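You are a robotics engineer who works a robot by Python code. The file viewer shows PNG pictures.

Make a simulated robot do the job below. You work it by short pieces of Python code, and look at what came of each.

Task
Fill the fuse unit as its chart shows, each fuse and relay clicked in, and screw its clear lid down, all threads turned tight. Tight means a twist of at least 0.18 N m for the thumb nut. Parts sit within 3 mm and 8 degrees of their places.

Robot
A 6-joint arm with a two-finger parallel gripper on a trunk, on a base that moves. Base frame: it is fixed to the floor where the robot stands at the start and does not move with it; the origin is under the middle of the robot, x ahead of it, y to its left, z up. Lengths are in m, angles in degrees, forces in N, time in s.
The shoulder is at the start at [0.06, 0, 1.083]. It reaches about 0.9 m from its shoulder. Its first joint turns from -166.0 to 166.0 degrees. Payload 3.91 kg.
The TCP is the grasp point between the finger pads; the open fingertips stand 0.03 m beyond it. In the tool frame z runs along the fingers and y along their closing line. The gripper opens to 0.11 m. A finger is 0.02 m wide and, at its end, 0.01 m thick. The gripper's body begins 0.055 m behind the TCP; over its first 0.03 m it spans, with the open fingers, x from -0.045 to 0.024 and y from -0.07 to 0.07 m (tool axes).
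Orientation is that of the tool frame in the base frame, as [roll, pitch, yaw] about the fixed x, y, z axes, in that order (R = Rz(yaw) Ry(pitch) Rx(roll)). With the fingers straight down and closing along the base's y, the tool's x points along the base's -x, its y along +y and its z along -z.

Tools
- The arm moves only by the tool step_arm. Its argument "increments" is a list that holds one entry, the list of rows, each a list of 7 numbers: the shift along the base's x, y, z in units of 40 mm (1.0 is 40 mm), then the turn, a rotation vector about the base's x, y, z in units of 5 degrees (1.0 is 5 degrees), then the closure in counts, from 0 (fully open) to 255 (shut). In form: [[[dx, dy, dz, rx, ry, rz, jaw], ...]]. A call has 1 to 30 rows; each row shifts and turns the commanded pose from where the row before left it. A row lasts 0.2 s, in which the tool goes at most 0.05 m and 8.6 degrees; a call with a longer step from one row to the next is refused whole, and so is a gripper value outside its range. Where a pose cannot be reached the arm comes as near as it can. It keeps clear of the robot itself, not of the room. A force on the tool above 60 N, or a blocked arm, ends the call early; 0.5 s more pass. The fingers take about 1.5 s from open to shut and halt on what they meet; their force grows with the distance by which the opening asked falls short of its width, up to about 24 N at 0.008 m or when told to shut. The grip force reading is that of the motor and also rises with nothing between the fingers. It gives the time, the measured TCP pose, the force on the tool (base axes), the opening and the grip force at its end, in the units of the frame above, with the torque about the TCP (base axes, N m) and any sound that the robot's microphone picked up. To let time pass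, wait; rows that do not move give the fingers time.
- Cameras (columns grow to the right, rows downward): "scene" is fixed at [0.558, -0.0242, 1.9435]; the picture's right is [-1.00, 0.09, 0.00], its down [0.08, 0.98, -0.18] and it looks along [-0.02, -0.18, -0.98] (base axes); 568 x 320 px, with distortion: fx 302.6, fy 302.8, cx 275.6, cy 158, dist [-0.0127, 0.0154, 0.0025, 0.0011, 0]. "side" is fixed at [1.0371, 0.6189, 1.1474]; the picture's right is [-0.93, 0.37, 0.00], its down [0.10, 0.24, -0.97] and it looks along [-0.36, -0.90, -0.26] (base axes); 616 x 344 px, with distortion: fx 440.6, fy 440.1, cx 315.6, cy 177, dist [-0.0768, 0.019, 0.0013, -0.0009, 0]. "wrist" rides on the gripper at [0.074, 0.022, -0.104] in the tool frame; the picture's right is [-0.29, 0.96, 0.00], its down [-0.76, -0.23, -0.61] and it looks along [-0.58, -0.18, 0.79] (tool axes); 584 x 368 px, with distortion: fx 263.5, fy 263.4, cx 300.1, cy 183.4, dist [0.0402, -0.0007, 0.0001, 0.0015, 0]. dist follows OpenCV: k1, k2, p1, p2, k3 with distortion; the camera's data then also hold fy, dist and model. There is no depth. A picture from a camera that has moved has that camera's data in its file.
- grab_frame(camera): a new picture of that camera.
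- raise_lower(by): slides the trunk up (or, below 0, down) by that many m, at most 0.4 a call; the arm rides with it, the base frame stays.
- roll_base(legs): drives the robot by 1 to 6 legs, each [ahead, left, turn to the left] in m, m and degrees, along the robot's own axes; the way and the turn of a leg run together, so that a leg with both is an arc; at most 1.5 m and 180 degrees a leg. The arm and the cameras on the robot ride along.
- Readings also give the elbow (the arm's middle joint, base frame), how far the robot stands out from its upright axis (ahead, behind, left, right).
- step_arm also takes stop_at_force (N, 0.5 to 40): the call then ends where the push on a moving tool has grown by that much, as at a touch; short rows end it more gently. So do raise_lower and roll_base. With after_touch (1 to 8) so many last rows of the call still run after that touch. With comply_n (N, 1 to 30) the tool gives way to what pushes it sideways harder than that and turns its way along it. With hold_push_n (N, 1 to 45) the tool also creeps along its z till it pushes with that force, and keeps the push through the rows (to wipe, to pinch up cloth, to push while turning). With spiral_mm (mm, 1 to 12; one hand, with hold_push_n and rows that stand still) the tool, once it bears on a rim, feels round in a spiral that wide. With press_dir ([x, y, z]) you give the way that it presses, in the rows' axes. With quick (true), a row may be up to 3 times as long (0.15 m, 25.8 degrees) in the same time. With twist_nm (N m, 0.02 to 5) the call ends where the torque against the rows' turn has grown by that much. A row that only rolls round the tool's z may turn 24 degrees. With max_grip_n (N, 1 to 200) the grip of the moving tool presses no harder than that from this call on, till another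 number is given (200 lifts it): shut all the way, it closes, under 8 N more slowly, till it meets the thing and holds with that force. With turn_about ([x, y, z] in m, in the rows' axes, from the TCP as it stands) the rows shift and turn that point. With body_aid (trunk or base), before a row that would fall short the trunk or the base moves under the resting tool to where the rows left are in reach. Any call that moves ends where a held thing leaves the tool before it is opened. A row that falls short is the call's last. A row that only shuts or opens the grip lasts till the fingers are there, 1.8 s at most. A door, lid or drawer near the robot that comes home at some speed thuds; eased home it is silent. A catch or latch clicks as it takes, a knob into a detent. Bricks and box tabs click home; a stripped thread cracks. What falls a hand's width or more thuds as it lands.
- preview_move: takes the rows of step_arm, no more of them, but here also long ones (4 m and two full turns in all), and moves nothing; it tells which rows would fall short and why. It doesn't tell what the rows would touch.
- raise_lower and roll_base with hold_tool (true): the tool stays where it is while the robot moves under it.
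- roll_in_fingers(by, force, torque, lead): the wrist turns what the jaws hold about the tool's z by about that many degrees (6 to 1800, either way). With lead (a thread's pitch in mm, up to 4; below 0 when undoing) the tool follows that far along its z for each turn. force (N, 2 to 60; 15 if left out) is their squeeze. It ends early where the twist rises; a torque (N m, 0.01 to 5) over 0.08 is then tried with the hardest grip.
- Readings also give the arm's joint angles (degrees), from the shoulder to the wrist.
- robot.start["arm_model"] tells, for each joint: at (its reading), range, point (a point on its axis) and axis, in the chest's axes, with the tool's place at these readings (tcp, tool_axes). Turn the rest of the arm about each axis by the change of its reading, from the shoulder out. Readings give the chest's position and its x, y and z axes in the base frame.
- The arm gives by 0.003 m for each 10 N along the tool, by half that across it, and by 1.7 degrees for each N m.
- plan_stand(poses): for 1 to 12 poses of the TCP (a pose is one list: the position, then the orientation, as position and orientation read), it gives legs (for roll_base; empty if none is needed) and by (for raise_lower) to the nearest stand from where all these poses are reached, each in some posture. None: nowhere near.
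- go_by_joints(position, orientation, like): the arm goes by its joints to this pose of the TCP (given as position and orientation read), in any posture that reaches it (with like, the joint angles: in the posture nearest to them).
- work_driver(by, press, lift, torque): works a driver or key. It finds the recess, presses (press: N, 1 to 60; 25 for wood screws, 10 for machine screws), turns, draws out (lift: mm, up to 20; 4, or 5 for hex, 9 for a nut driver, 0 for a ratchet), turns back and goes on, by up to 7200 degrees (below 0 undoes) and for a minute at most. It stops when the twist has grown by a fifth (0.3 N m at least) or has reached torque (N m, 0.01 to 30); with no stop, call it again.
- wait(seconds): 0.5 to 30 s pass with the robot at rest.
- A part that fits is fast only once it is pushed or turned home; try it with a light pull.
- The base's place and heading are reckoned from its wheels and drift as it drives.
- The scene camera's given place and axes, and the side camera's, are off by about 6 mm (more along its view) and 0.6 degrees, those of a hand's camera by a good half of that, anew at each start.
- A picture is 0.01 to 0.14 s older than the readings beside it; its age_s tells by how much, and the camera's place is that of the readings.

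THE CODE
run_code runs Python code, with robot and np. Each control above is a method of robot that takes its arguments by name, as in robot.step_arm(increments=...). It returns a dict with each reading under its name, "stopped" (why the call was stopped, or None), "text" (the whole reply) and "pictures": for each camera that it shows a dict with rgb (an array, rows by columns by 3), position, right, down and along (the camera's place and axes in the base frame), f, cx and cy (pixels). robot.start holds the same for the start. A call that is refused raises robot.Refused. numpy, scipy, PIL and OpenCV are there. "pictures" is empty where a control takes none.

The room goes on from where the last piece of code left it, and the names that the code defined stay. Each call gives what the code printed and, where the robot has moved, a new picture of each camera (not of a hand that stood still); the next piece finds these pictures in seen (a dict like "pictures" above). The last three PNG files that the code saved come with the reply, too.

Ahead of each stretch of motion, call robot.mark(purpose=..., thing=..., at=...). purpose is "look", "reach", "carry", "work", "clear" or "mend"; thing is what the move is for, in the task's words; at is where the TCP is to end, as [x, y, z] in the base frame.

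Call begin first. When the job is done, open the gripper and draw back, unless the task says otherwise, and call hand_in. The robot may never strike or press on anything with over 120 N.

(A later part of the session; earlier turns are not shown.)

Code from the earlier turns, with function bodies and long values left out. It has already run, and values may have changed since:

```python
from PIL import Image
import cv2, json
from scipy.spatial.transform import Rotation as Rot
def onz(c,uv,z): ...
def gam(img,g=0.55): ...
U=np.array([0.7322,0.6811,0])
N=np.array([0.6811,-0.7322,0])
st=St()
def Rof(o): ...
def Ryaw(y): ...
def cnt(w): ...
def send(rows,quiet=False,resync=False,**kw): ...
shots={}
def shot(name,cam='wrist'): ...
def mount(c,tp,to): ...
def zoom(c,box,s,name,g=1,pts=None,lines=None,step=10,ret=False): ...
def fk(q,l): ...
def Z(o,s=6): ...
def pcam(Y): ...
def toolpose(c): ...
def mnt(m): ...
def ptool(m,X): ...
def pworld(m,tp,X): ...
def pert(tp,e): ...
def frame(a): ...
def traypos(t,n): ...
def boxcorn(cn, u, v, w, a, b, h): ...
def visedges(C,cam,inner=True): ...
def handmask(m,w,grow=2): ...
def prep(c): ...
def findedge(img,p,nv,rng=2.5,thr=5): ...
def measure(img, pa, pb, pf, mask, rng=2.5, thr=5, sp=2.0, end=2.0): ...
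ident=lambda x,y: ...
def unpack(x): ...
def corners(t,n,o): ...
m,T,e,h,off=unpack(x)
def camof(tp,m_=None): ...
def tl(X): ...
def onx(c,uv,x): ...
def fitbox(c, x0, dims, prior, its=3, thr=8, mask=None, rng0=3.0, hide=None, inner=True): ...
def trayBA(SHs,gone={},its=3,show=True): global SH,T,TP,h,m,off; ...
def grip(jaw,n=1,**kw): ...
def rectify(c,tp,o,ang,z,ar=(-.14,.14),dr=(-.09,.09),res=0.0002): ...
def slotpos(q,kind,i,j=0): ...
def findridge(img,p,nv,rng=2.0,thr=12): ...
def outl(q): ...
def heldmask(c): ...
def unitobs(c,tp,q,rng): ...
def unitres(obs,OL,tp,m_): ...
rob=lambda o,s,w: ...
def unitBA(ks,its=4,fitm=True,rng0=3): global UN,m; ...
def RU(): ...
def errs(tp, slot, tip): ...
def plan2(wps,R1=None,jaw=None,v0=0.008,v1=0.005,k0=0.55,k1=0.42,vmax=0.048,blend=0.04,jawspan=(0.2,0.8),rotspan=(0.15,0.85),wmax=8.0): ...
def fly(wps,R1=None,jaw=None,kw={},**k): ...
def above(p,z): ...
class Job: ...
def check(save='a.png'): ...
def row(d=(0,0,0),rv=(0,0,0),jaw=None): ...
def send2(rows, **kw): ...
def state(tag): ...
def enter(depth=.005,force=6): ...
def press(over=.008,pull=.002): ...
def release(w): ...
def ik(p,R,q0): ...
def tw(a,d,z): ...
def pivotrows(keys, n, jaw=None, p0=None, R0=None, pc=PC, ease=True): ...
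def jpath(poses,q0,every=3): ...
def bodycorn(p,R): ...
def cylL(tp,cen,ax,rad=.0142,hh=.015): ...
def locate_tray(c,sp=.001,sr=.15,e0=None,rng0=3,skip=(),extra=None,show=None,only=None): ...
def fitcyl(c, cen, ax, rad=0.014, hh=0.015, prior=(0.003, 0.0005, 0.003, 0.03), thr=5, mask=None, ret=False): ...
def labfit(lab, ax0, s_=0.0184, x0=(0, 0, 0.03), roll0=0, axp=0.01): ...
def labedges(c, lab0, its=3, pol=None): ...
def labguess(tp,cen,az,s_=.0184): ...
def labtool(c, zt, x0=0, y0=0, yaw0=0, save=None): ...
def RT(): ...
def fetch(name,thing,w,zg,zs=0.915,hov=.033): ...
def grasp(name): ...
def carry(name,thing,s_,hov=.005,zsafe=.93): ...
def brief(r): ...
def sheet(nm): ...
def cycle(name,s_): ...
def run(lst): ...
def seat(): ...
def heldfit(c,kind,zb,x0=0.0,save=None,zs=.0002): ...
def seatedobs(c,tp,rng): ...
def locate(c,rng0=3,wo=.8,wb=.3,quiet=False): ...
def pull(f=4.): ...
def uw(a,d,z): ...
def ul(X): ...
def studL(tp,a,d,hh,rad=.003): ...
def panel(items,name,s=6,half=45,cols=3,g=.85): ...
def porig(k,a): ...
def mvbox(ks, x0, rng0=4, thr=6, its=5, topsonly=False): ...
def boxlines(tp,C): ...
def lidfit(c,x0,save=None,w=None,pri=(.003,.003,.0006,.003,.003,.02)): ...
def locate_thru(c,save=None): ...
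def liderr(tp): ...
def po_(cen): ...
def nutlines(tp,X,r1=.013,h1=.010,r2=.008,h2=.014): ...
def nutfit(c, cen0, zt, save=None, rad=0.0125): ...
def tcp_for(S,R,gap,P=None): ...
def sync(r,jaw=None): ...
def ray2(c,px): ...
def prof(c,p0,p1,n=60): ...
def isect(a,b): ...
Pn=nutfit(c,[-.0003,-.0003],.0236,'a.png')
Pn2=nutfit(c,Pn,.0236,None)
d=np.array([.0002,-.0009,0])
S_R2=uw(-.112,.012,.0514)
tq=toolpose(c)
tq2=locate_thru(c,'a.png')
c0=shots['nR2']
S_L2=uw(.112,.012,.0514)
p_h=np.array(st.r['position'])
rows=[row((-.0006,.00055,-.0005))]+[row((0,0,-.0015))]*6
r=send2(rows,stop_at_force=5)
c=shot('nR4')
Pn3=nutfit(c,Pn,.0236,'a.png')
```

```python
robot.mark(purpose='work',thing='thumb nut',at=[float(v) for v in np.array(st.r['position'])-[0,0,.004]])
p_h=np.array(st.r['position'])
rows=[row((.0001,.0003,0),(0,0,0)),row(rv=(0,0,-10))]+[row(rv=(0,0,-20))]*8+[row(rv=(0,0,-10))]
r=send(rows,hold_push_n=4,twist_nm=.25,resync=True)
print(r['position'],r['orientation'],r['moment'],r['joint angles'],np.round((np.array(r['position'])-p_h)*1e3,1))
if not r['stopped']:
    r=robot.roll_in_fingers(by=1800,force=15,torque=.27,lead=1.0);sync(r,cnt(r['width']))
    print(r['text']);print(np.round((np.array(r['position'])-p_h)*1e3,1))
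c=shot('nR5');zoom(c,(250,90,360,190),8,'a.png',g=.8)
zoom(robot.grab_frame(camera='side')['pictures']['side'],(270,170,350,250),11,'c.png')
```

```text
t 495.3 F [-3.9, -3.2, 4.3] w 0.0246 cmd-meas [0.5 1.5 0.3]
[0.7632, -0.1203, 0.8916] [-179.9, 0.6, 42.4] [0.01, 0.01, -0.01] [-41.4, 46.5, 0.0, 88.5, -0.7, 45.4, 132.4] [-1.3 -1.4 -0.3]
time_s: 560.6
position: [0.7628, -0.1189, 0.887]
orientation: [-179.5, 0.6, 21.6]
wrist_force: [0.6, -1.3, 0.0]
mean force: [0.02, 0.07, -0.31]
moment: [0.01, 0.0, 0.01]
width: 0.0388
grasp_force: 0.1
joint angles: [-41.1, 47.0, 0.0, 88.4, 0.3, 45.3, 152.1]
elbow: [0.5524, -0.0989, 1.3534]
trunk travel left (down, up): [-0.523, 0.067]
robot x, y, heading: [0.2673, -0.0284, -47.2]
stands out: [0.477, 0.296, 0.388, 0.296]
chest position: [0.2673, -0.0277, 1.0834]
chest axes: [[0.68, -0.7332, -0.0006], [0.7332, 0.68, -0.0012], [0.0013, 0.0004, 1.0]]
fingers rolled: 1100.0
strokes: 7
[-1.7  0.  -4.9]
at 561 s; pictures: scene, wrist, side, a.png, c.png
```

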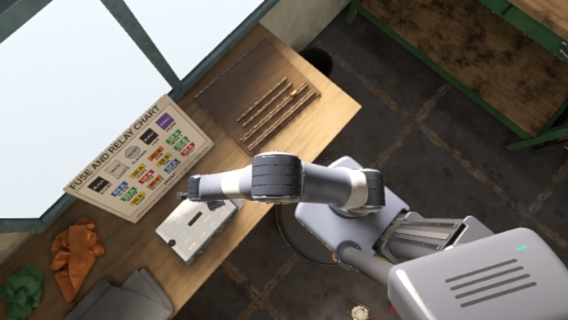

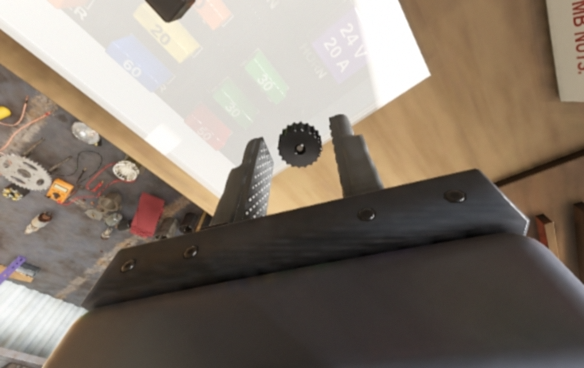

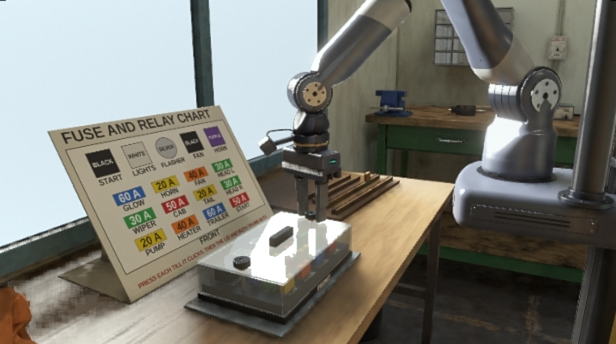

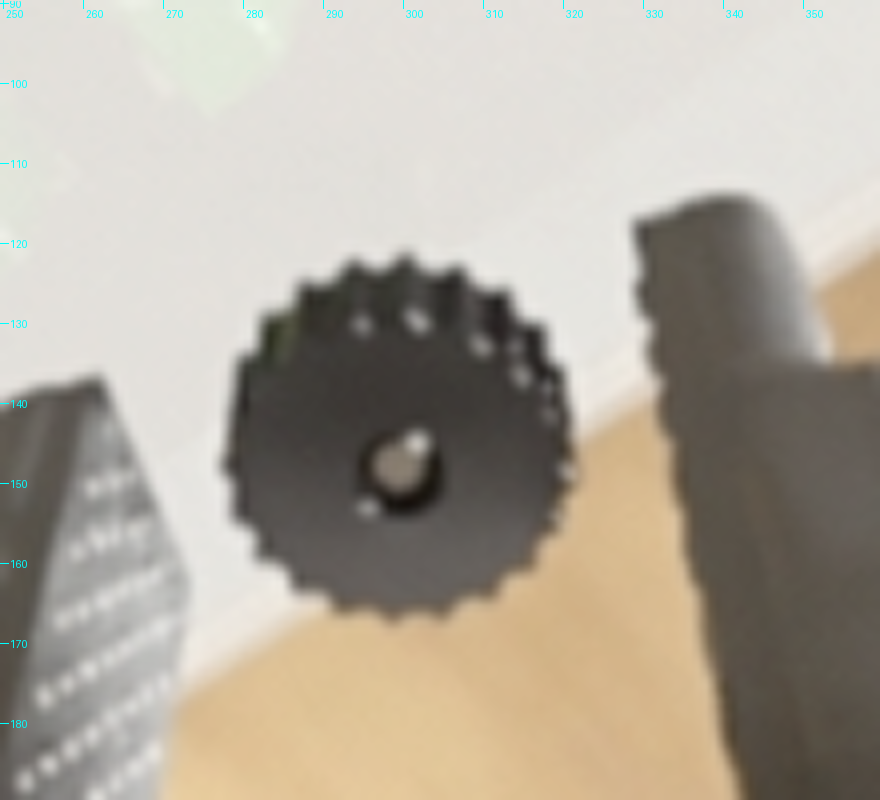

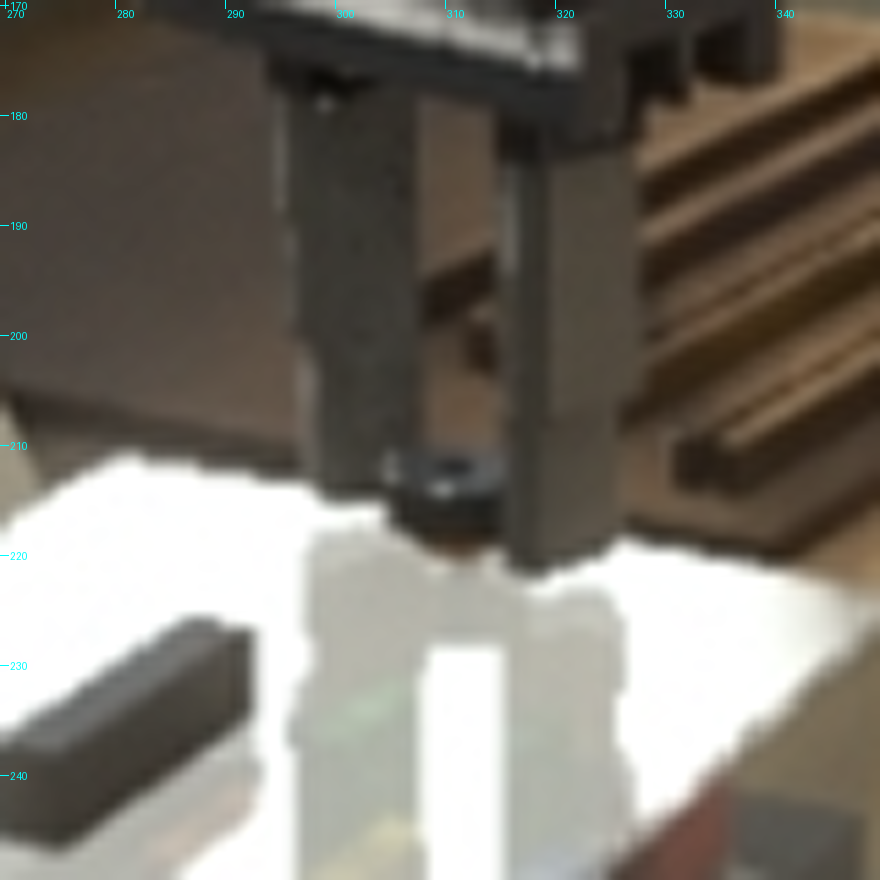

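```python
p_h=np.array(st.r['position'])
r=robot.roll_in_fingers(by=900,force=15,torque=.27,lead=1.0);sync(r,cnt(r['width']))
print(r['text']);print(np.round((np.array(r['position'])-p_h)*1e3,1))
c=shot('nR6');zoom(c,(250,90,360,190),8,'a.png',g=.8)
zoom(robot.grab_frame(camera='side')['pictures']['side'],(180,190,370,340),6,'c.png')
```

```text
time_s: 619.5
position: [0.7614, -0.1209, 0.8877]
orientation: [-179.3, 0.5, 21.7]
wrist_force: [0.0, -1.1, 0.0]
mean force: [-0.23, 0.18, 0.43]
moment: [0.0, 0.02, 0.0]
width: 0.039
grasp_force: 0.1
joint angles: [-40.8, 46.9, 0.0, 88.7, 0.6, 45.2, 151.6]
elbow: [0.5509, -0.098, 1.3518]
trunk travel left (down, up): [-0.523, 0.067]
robot x, y, heading: [0.2673, -0.0284, -47.2]
stands out: [0.478, 0.296, 0.385, 0.296]
chest position: [0.2673, -0.0277, 1.0834]
chest axes: [[0.68, -0.7332, -0.0006], [0.7332, 0.68, -0.0012], [0.0013, 0.0004, 1.0]]
fingers rolled: 600.0
strokes: 8
[-1.4 -2.   0.7]
at 620 s; pictures: scene, wrist, side, a.png, c.png
```

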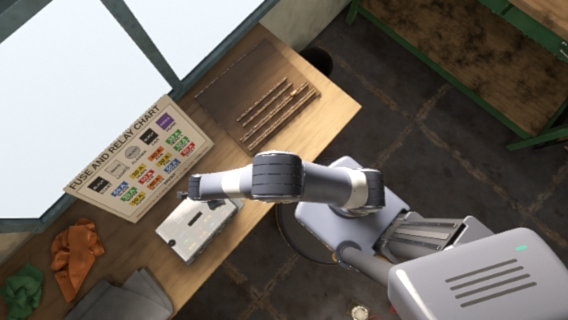

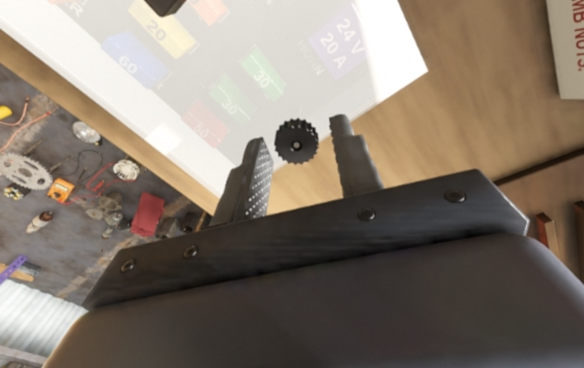

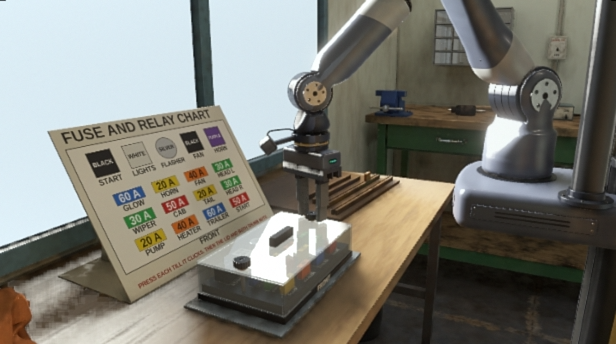

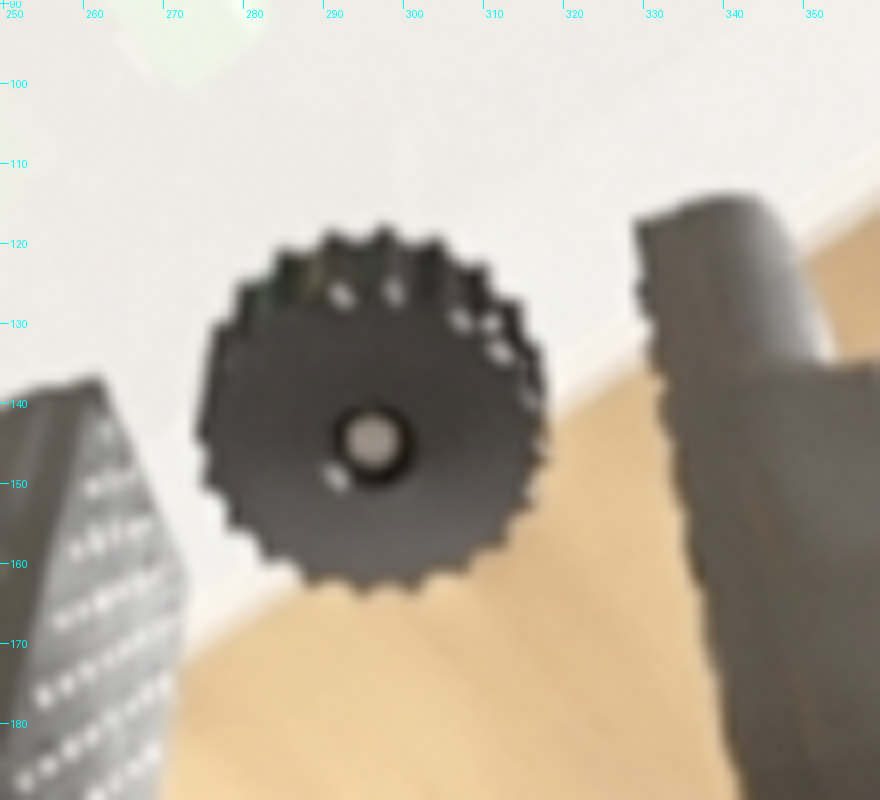

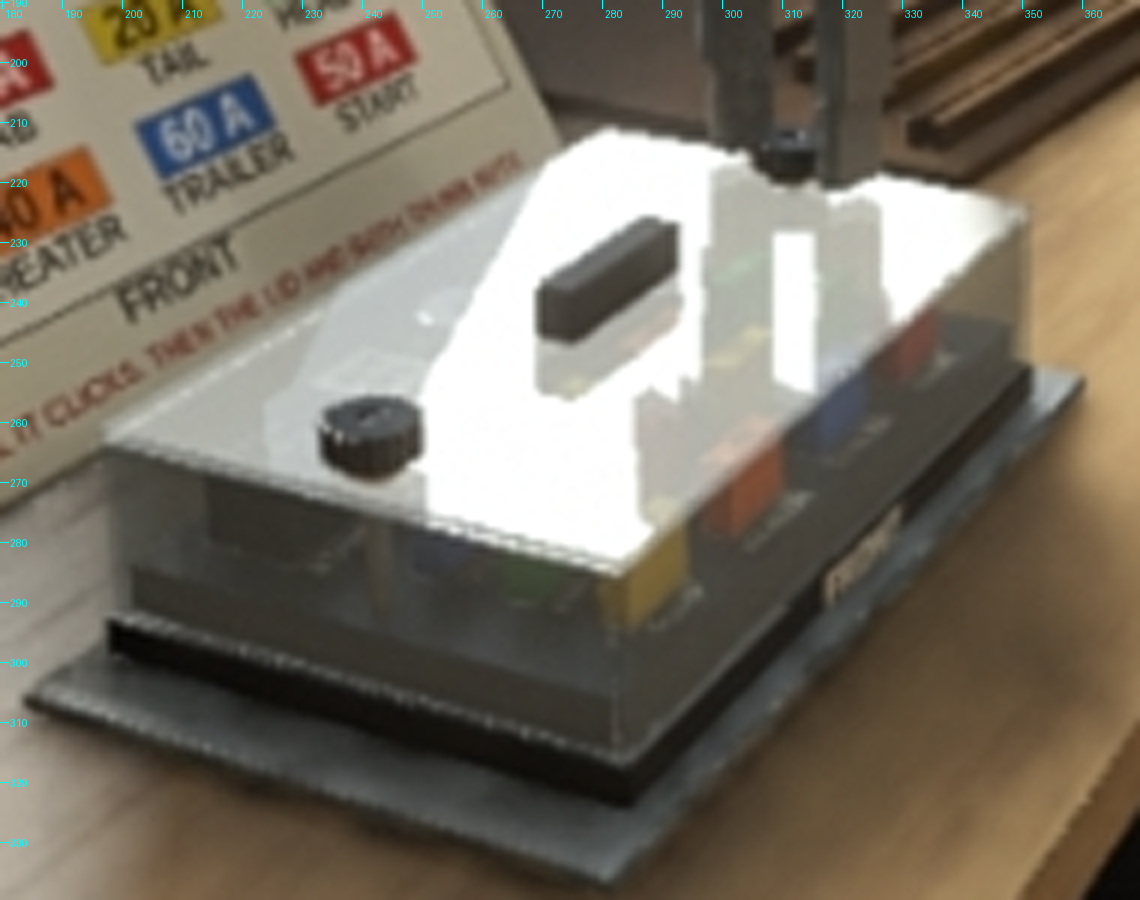

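```python
def nutrim(c,x0,zt,save=None):
    # fit the toothed outline (far half of the top rim, near half of the bottom rim)
    x=np.array([x0[0],x0[1],zt]);img=c['rgb'].mean(2).astype(np.float32)
    from scipy.ndimage import map_coordinates
    t=np.linspace(0,2*np.pi,180,endpoint=False);cir=np.c_[np.cos(t),np.sin(t),0*t]
    return ptool(m,x+cir*.012),ptool(m,x+[0,0,.01]+cir*.012)
for nm,px in(('nL3',(298.2,146.3)),('nL4',(298.6,147.0)),('nR5',(299.6,148.6)),('nR6',(296.3,145.2))):
    cc=shots[nm];t_=toolpose(cc)
    X=onz(camof(t_),px,.8627);print(nm,'tool',np.round((X-t_[0])@t_[1]*1e3,2),'world',np.round(X,4),'tcp',np.round(t_[0],4),'tilt',np.round(np.degrees(t_[1][:2,2]),2))
ims=[cv2.resize(gam(shots[nm]['rgb'],.7)[y0:y0+60,x0:x0+56],None,fx=9,fy=9,interpolation=cv2.INTER_CUBIC) for nm,x0,y0 in(('nL3',270,112),('nL4',271,113),('nR5',272,115),('nR6',268,111))]
Image.fromarray(np.vstack([np.hstack(ims[:2]),np.hstack(ims[2:])])).save('a.png')
print(st.r['text'])
```

```text
nL3 tool [-0.82 -0.69 26.89] world [0.9294 0.0289 0.8627] tcp [0.9305 0.0289 0.8896] tilt [-0.11  0.26]
nL4 tool [-0.94 -0.47 26.15] world [0.9306 0.0311 0.8627] tcp [0.9304 0.0318 0.8889] tilt [-0.82  0.32]
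nR5 tool [-1.42  0.   24.83] world [ 0.7612 -0.1192  0.8627] tcp [ 0.7628 -0.1188  0.8875] tilt [-0.77  0.25]
nR6 tool [ 1.15 -1.22 25.09] world [ 0.7619 -0.1193  0.8627] tcp [ 0.7617 -0.1211  0.8878] tilt [-0.74  0.46]
time_s: 619.5
position: [0.7614, -0.1209, 0.8877]
orientation: [-179.3, 0.5, 21.7]
wrist_force: [0.0, -1.1, 0.0]
mean force: [-0.23, 0.18, 0.43]
moment: [0.0, 0.02, 0.0]
width: 0.039
grasp_force: 0.1
joint angles: [-40.8, 46.9, 0.0, 88.7, 0.6, 45.2, 151.6]
elbow: [0.5509, -0.098, 1.3518]
trunk travel left (down, up): [-0.523, 0.067]
robot x, y, heading: [0.2673, -0.0284, -47.2]
stands out: [0.478, 0.296, 0.385, 0.296]
chest position: [0.2673, -0.0277, 1.0834]
chest axes: [[0.68, -0.7332, -0.0006], [0.7332, 0.68, -0.0012], [0.0013, 0.0004, 1.0]]
fingers rolled: 600.0
strokes: 8
at 620 s; pictures: a.png
```

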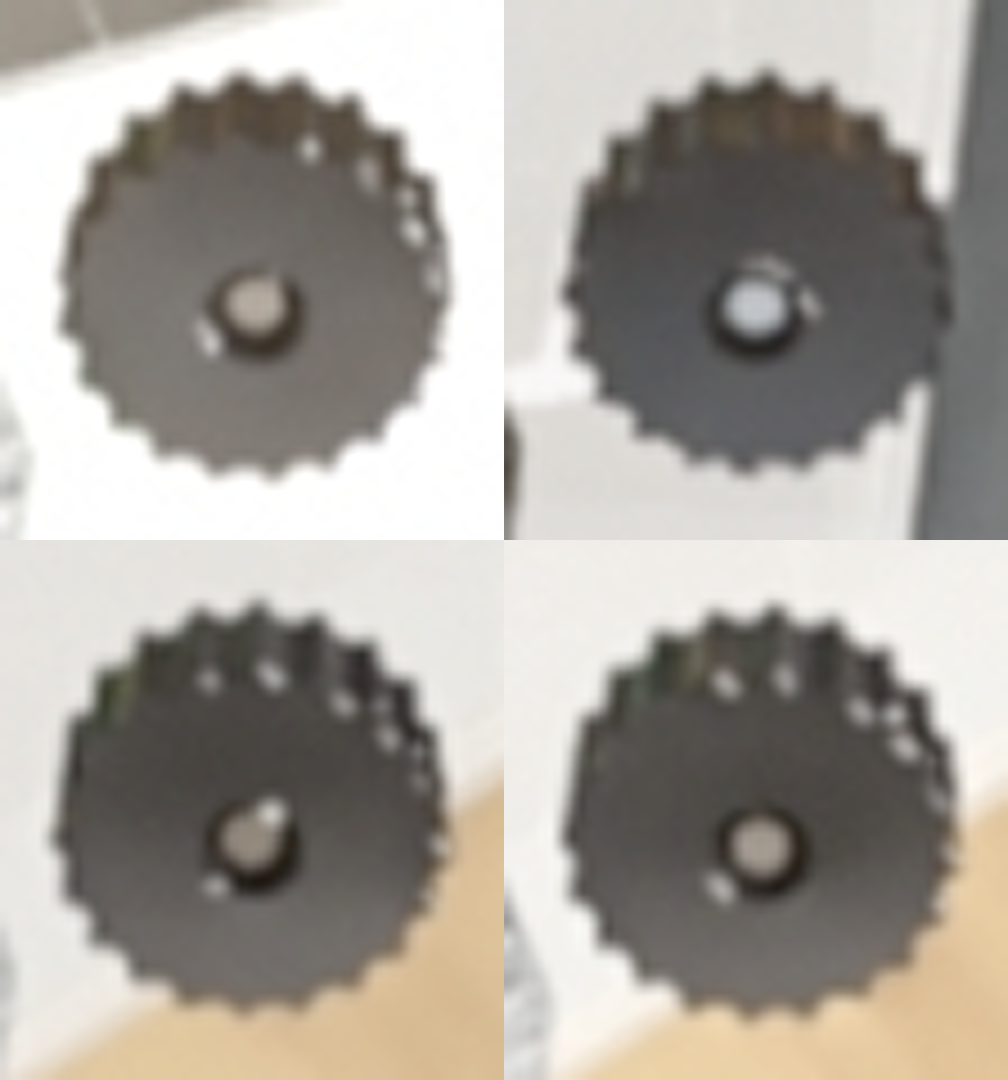

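```python
t_=toolpose(shots['nR6']);d=t_[1]@np.array([.0019,-.00085,0]);d[2]=-.001;print(d)
ta=t_[1]@np.array([0,0,.03])
# level first within the same flowing back-turn
R0=Rot.from_matrix(t_[1]);R1=Ryaw(21.7+90)
rv=(R1*R0.inv()).as_rotvec(degrees=True);n=12
w=np.array([.5]+[1]*(n-2)+[.5]);w=w/w.sum()
rows=[row(d*k,rv*k) for k in w]
print(np.abs(rv*w.max()))
if np.linalg.norm(rv*w.max())>8.5: raise SystemExit
r=send(rows,turn_about=[float(v) for v in ta],resync=True)
c=shot('nR7');t_=toolpose(c)
zoom(c,(250,90,360,190),8,'a.png',g=.8,pts=[ptool(m,np.array([-.0009,-.0004,t_[0][2]-.8627]))])
print(r['position'],r['orientation'],r['moment'],r['joint angles'])
```

```text
[ 0.0015  0.0015 -0.001 ]
[0.0202 0.0862 8.186 ]
t 622.4 F [-0.6, -0.6, 0.3] w 0.039 cmd-meas [2.1 0.8 0.6]
[0.7608, -0.1202, 0.8861] [179.9, -0.1, 111.8] [0.03, 0.0, 0.01] [-41.1, 46.8, 0.0, 89.3, 0.1, 43.9, 62.1]
at 622 s; pictures: scene, wrist, side, a.png
```

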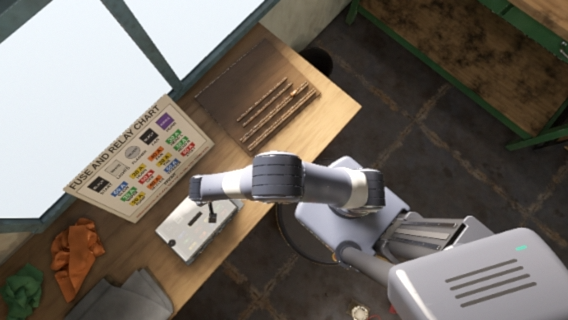

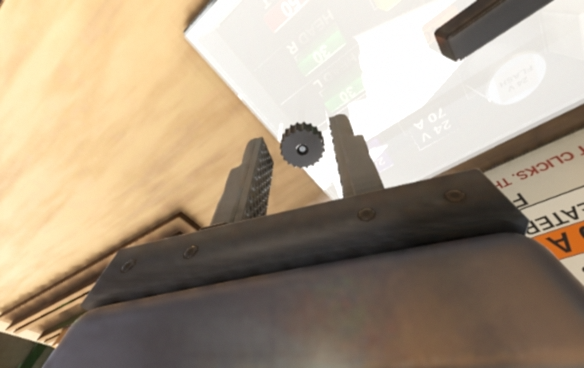

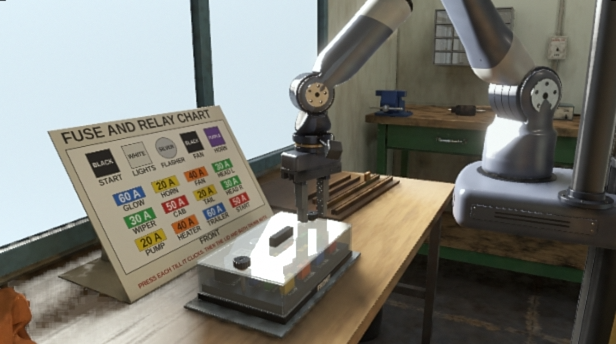

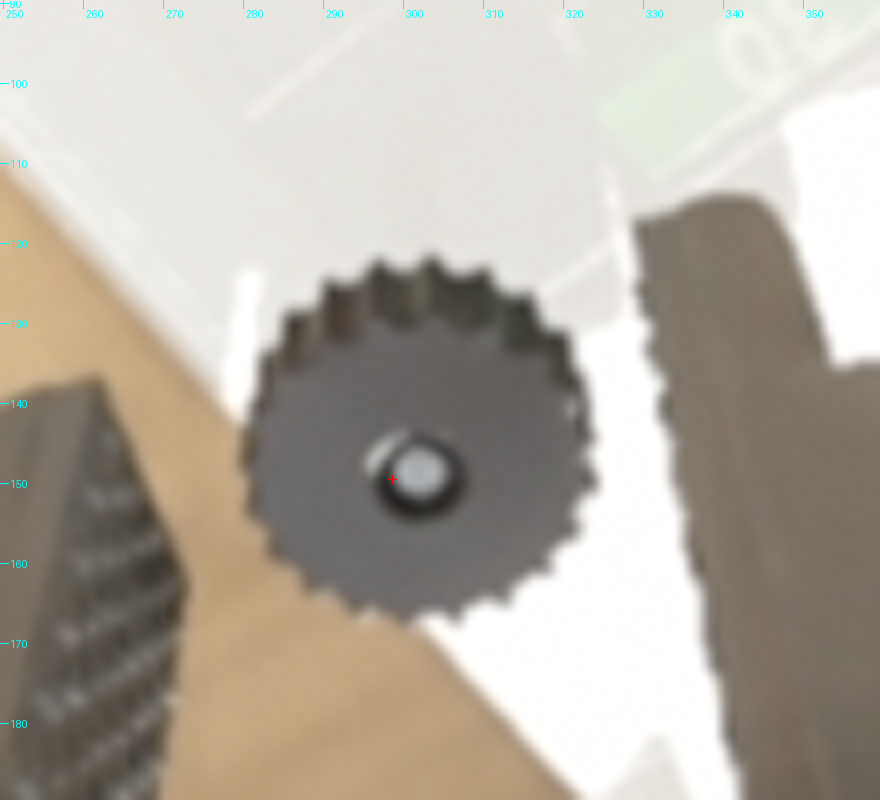

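```python
d=t_[1]@np.array([-.0002,.0014,0]);d[2]=0
r=send([row(d,jaw=st.jaw),row(jaw=255),row(jaw=255),row(jaw=255)],max_grip_n=200);print(r['moment'],r['grasp_force'],r.get('mean force'))
c=shot('nR8');y0=r['orientation'][2]
if np.linalg.norm(r['wrist_force'])<12:
    r=send([row(rv=(0,0,-2))]*30,twist_nm=.26,resync=True);print(r['text']);print('turned',y0-r['orientation'][2])
c2=shot('nR9')
ims=[cv2.resize(gam(q['rgb'],.7)[110:180,262:336],None,fx=8,fy=8,interpolation=cv2.INTER_CUBIC) for q in(c,c2)]
Image.fromarray(np.hstack(ims)).save('a.png')
```

```text
t 623.6 F [2.3, 1.3, 0.6] w 0.0247 cmd-meas [-1.2 -0.1 -0.2]
[-0.09, 0.06, -0.04] 23.7 [2.46, 0.82, 0.34]
t 624.5 F [-0.2, 0.0, 0.4] w 0.0247 cmd-meas [-1.1 -0.6 -0.2] stopped in row 3: the torque grew by the
time_s: 624.5
position: [0.7633, -0.1193, 0.8863]
orientation: [180.0, -0.2, 109.8]
wrist_force: [-0.2, 0.0, 0.4]
moment: [0.01, -0.14, -0.15]
width: 0.0247
grasp_force: 23.5
joint angles: [-41.2, 46.9, 0.0, 88.9, 0.1, 44.2, 64.1]
elbow: [0.5534, -0.0982, 1.3544]
joints allow a turn about the tool's z of: [110.0, -230.0]
trunk travel left (down, up): [-0.523, 0.067]
robot x, y, heading: [0.2673, -0.0284, -47.2]
stands out: [0.465, 0.296, 0.376, 0.296]
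chest position: [0.2673, -0.0277, 1.0834]
chest axes: [[0.6799, -0.7333, -0.0007], [0.7333, 0.6799, -0.0013], [0.0014, 0.0004, 1.0]]
stopped in row 3: the torque grew by the amount asked; the commanded pose is now the measured one
turned 1.9000000000000057
at 625 s; pictures: scene, wrist, side, a.png
```

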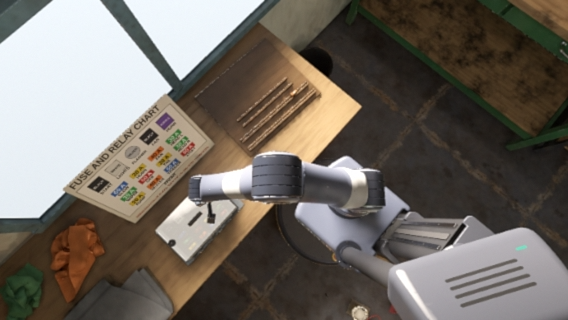

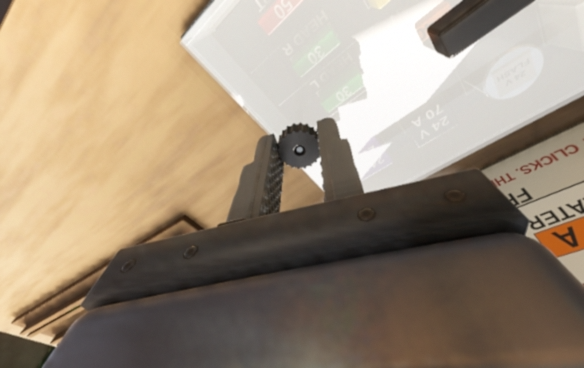

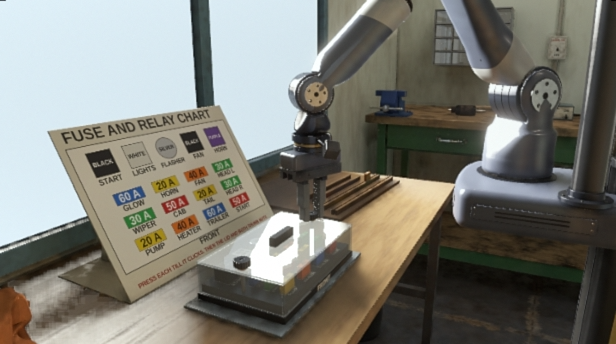

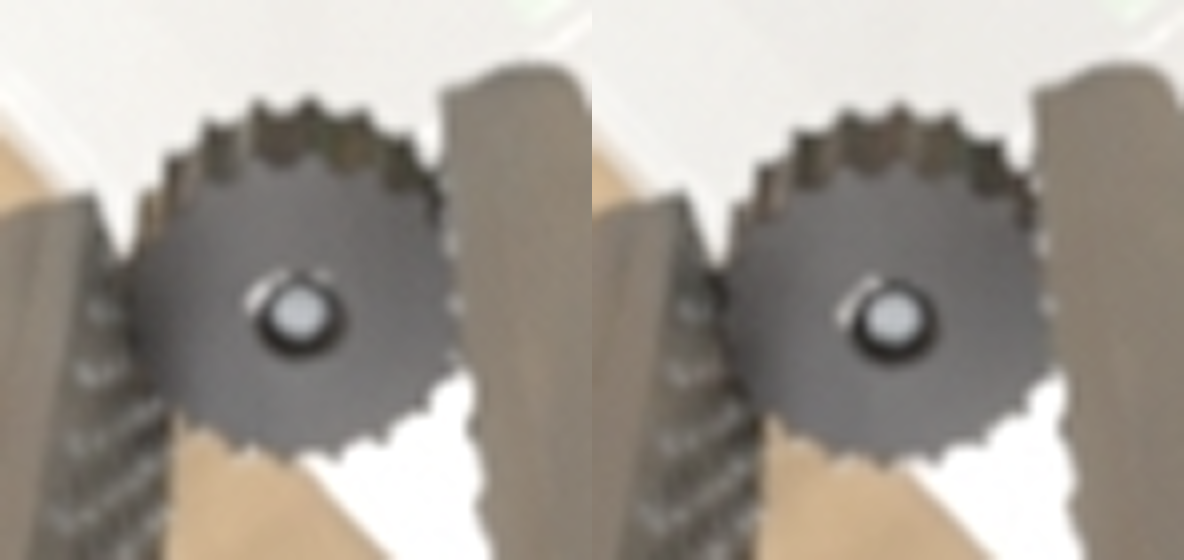

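```python
r=send([row(rv=(0,0,-1.5)),row(rv=(0,0,-1.5)),row(rv=(0,0,-1)),row(),row()]);print(r['orientation'],r['moment'],r.get('mean force'),[l for l in r['text'].split('\n') if 'mean' in l or 'heard' in l])
c=shot('nR10')
ims=[cv2.resize(gam(q['rgb'],.7)[110:180,262:336],None,fx=8,fy=8,interpolation=cv2.INTER_CUBIC) for q in(c2,c)]
Image.fromarray(np.hstack(ims)).save('a.png')
```

```text
t 625.6 F [-1.3, 0.6, -0.6] w 0.0247 cmd-meas [-0.1  0.1  0. ]
[-179.9, 0.0, 106.8] [0.01, -0.16, 0.26] [-0.14, -0.86, 0.25] ['mean force: [-0.14, -0.86, 0.25]']
at 626 s; pictures: scene, wrist, side, a.png
```

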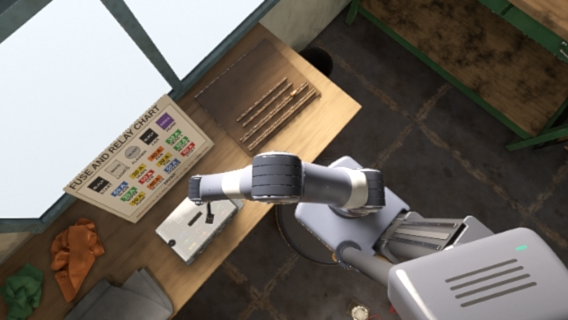

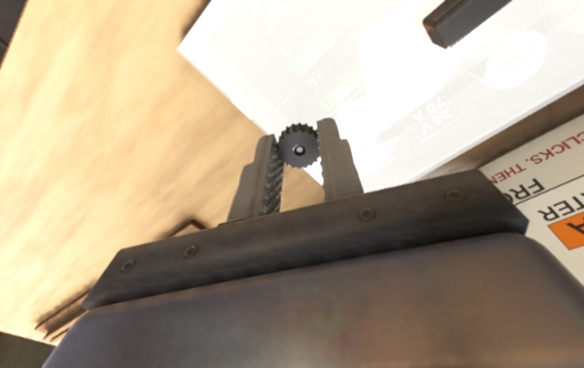

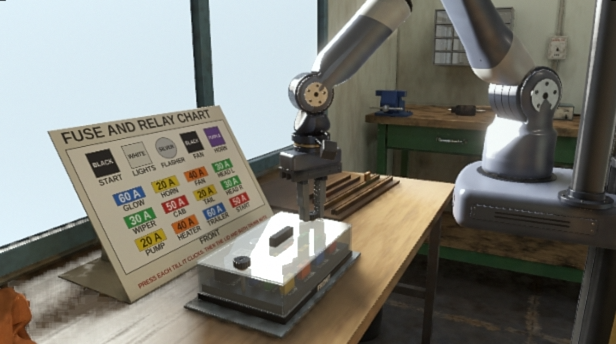

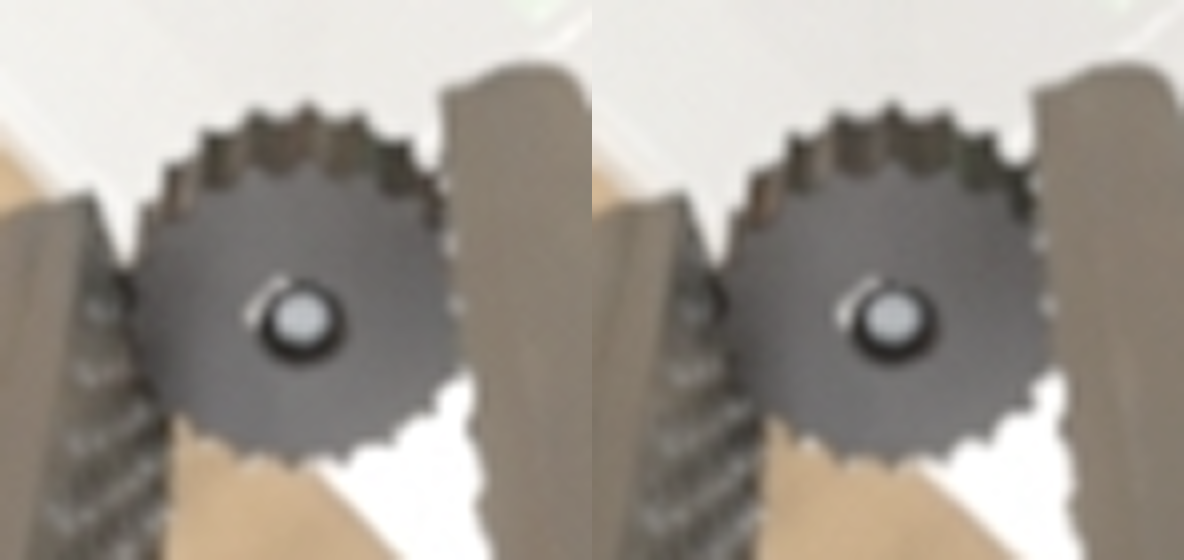

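```python
st.p=np.array(st.r['position'])
E=above(st.p,1.0)-U*.10-N*.04
robot.mark(purpose='clear',thing='thumb nut',at=[float(v) for v in E])
j=cnt(.045)
rows=[row(jaw=j)]
st_j=st.jaw;st.jaw=j
rows+=plan2([above(st.p,.96),E],None,cnt(.08),blend=.035,k1=.3,v1=.006,jawspan=(.3,.9));st.jaw=st_j
print(len(rows))
r=send(rows);print(r['position'],r['orientation'])
sc=robot.grab_frame(camera='scene')['pictures']['scene'];sd=robot.grab_frame(camera='side')['pictures']['side']
zoom(sd,(180,190,370,340),6,'a.png')
zoom(sc,(50,20,370,290),4,'b.png')
c=shot('end');Image.fromarray(c['rgb']).resize((1168,736),Image.BICUBIC).save('c.png')
```

```text
10
t 628.4 F [0.7, 0.0, 0.1] w 0.0794 cmd-meas [0.7 0.7 0.2]
[0.6622, -0.1589, 0.9998] [179.7, 0.0, 106.4]
at 628 s; pictures: scene, wrist, side, a.png, b.png, c.png
```

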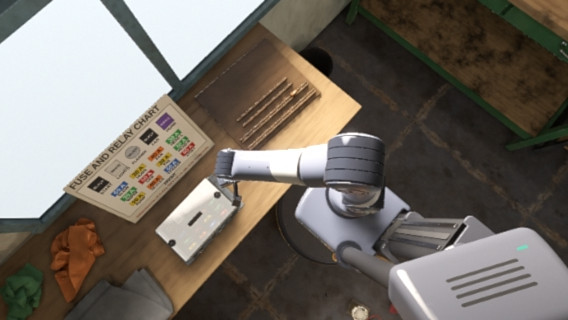

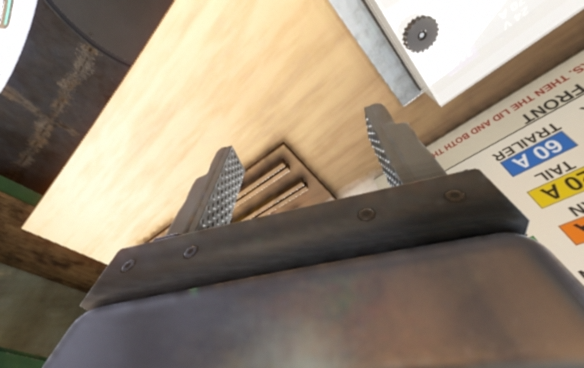

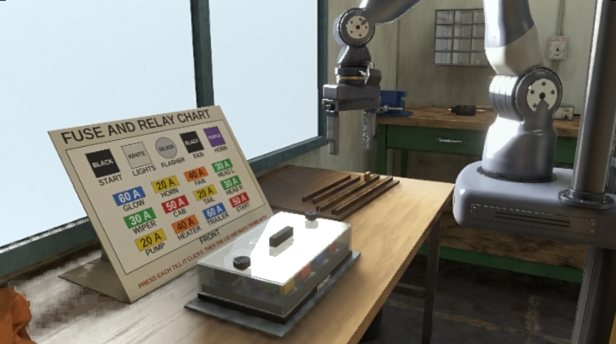

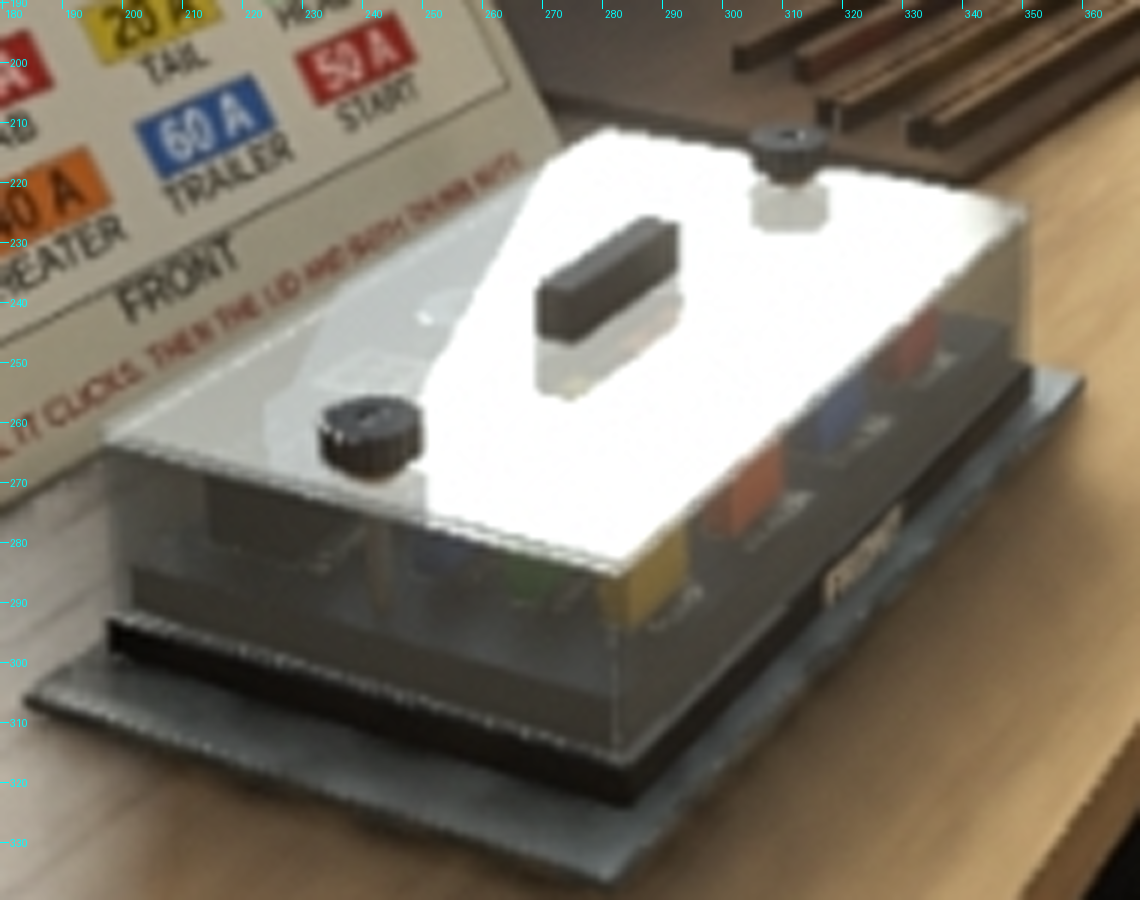

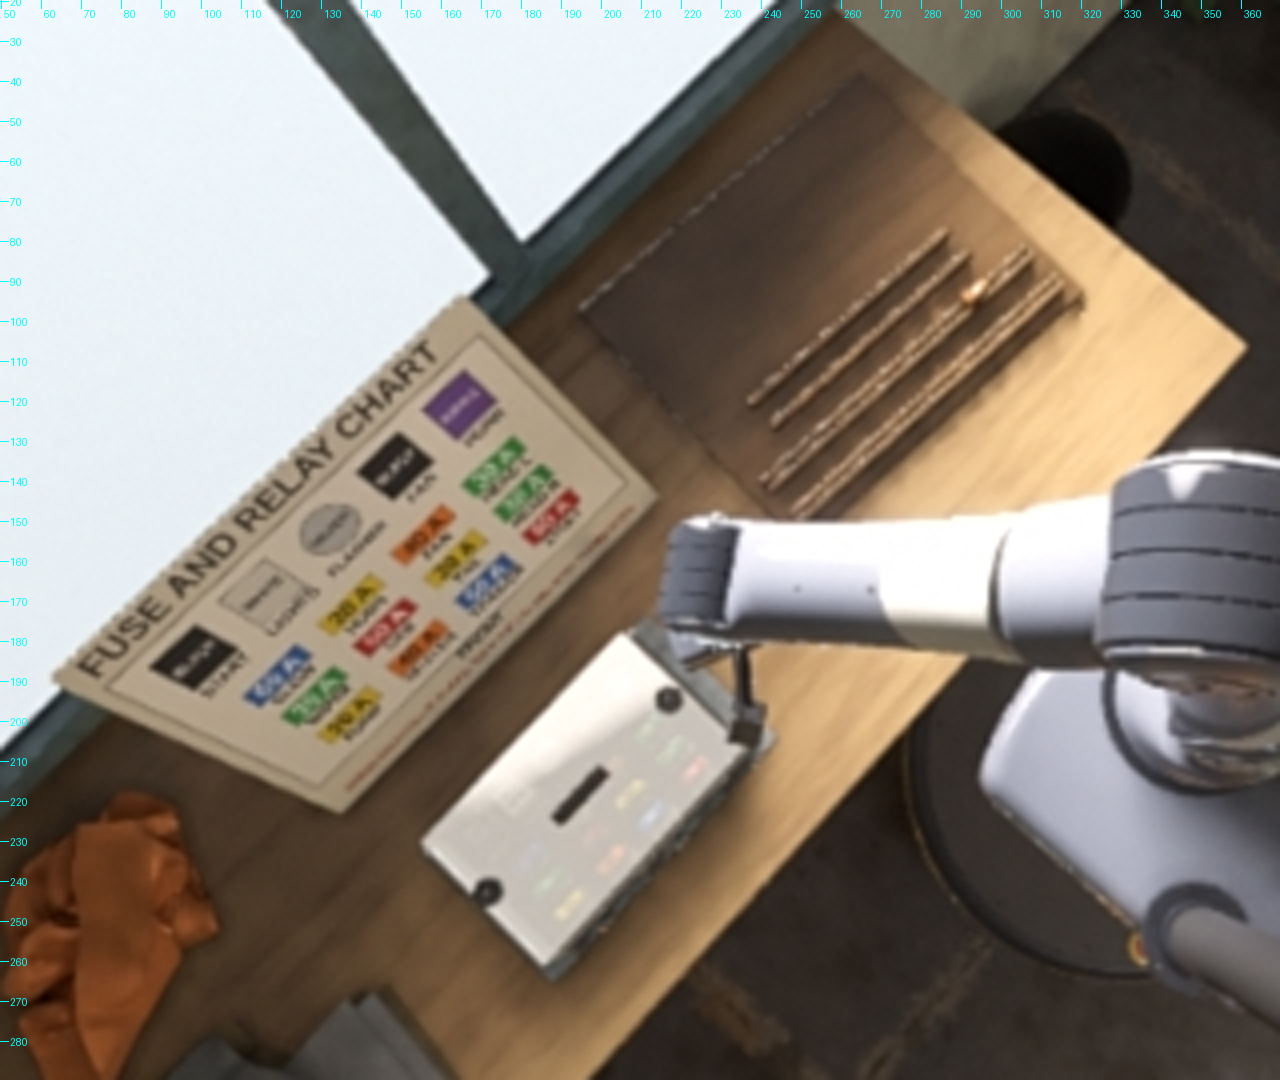

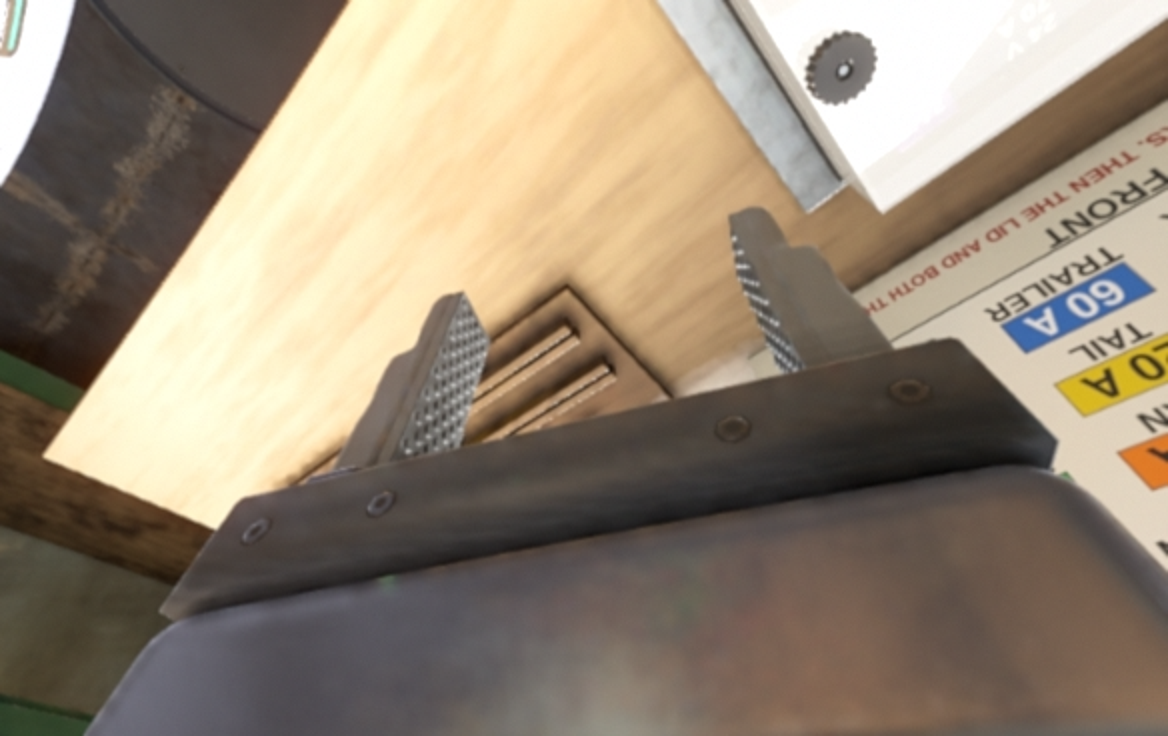

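Request:
hand_in()

```text
Handed in.
```

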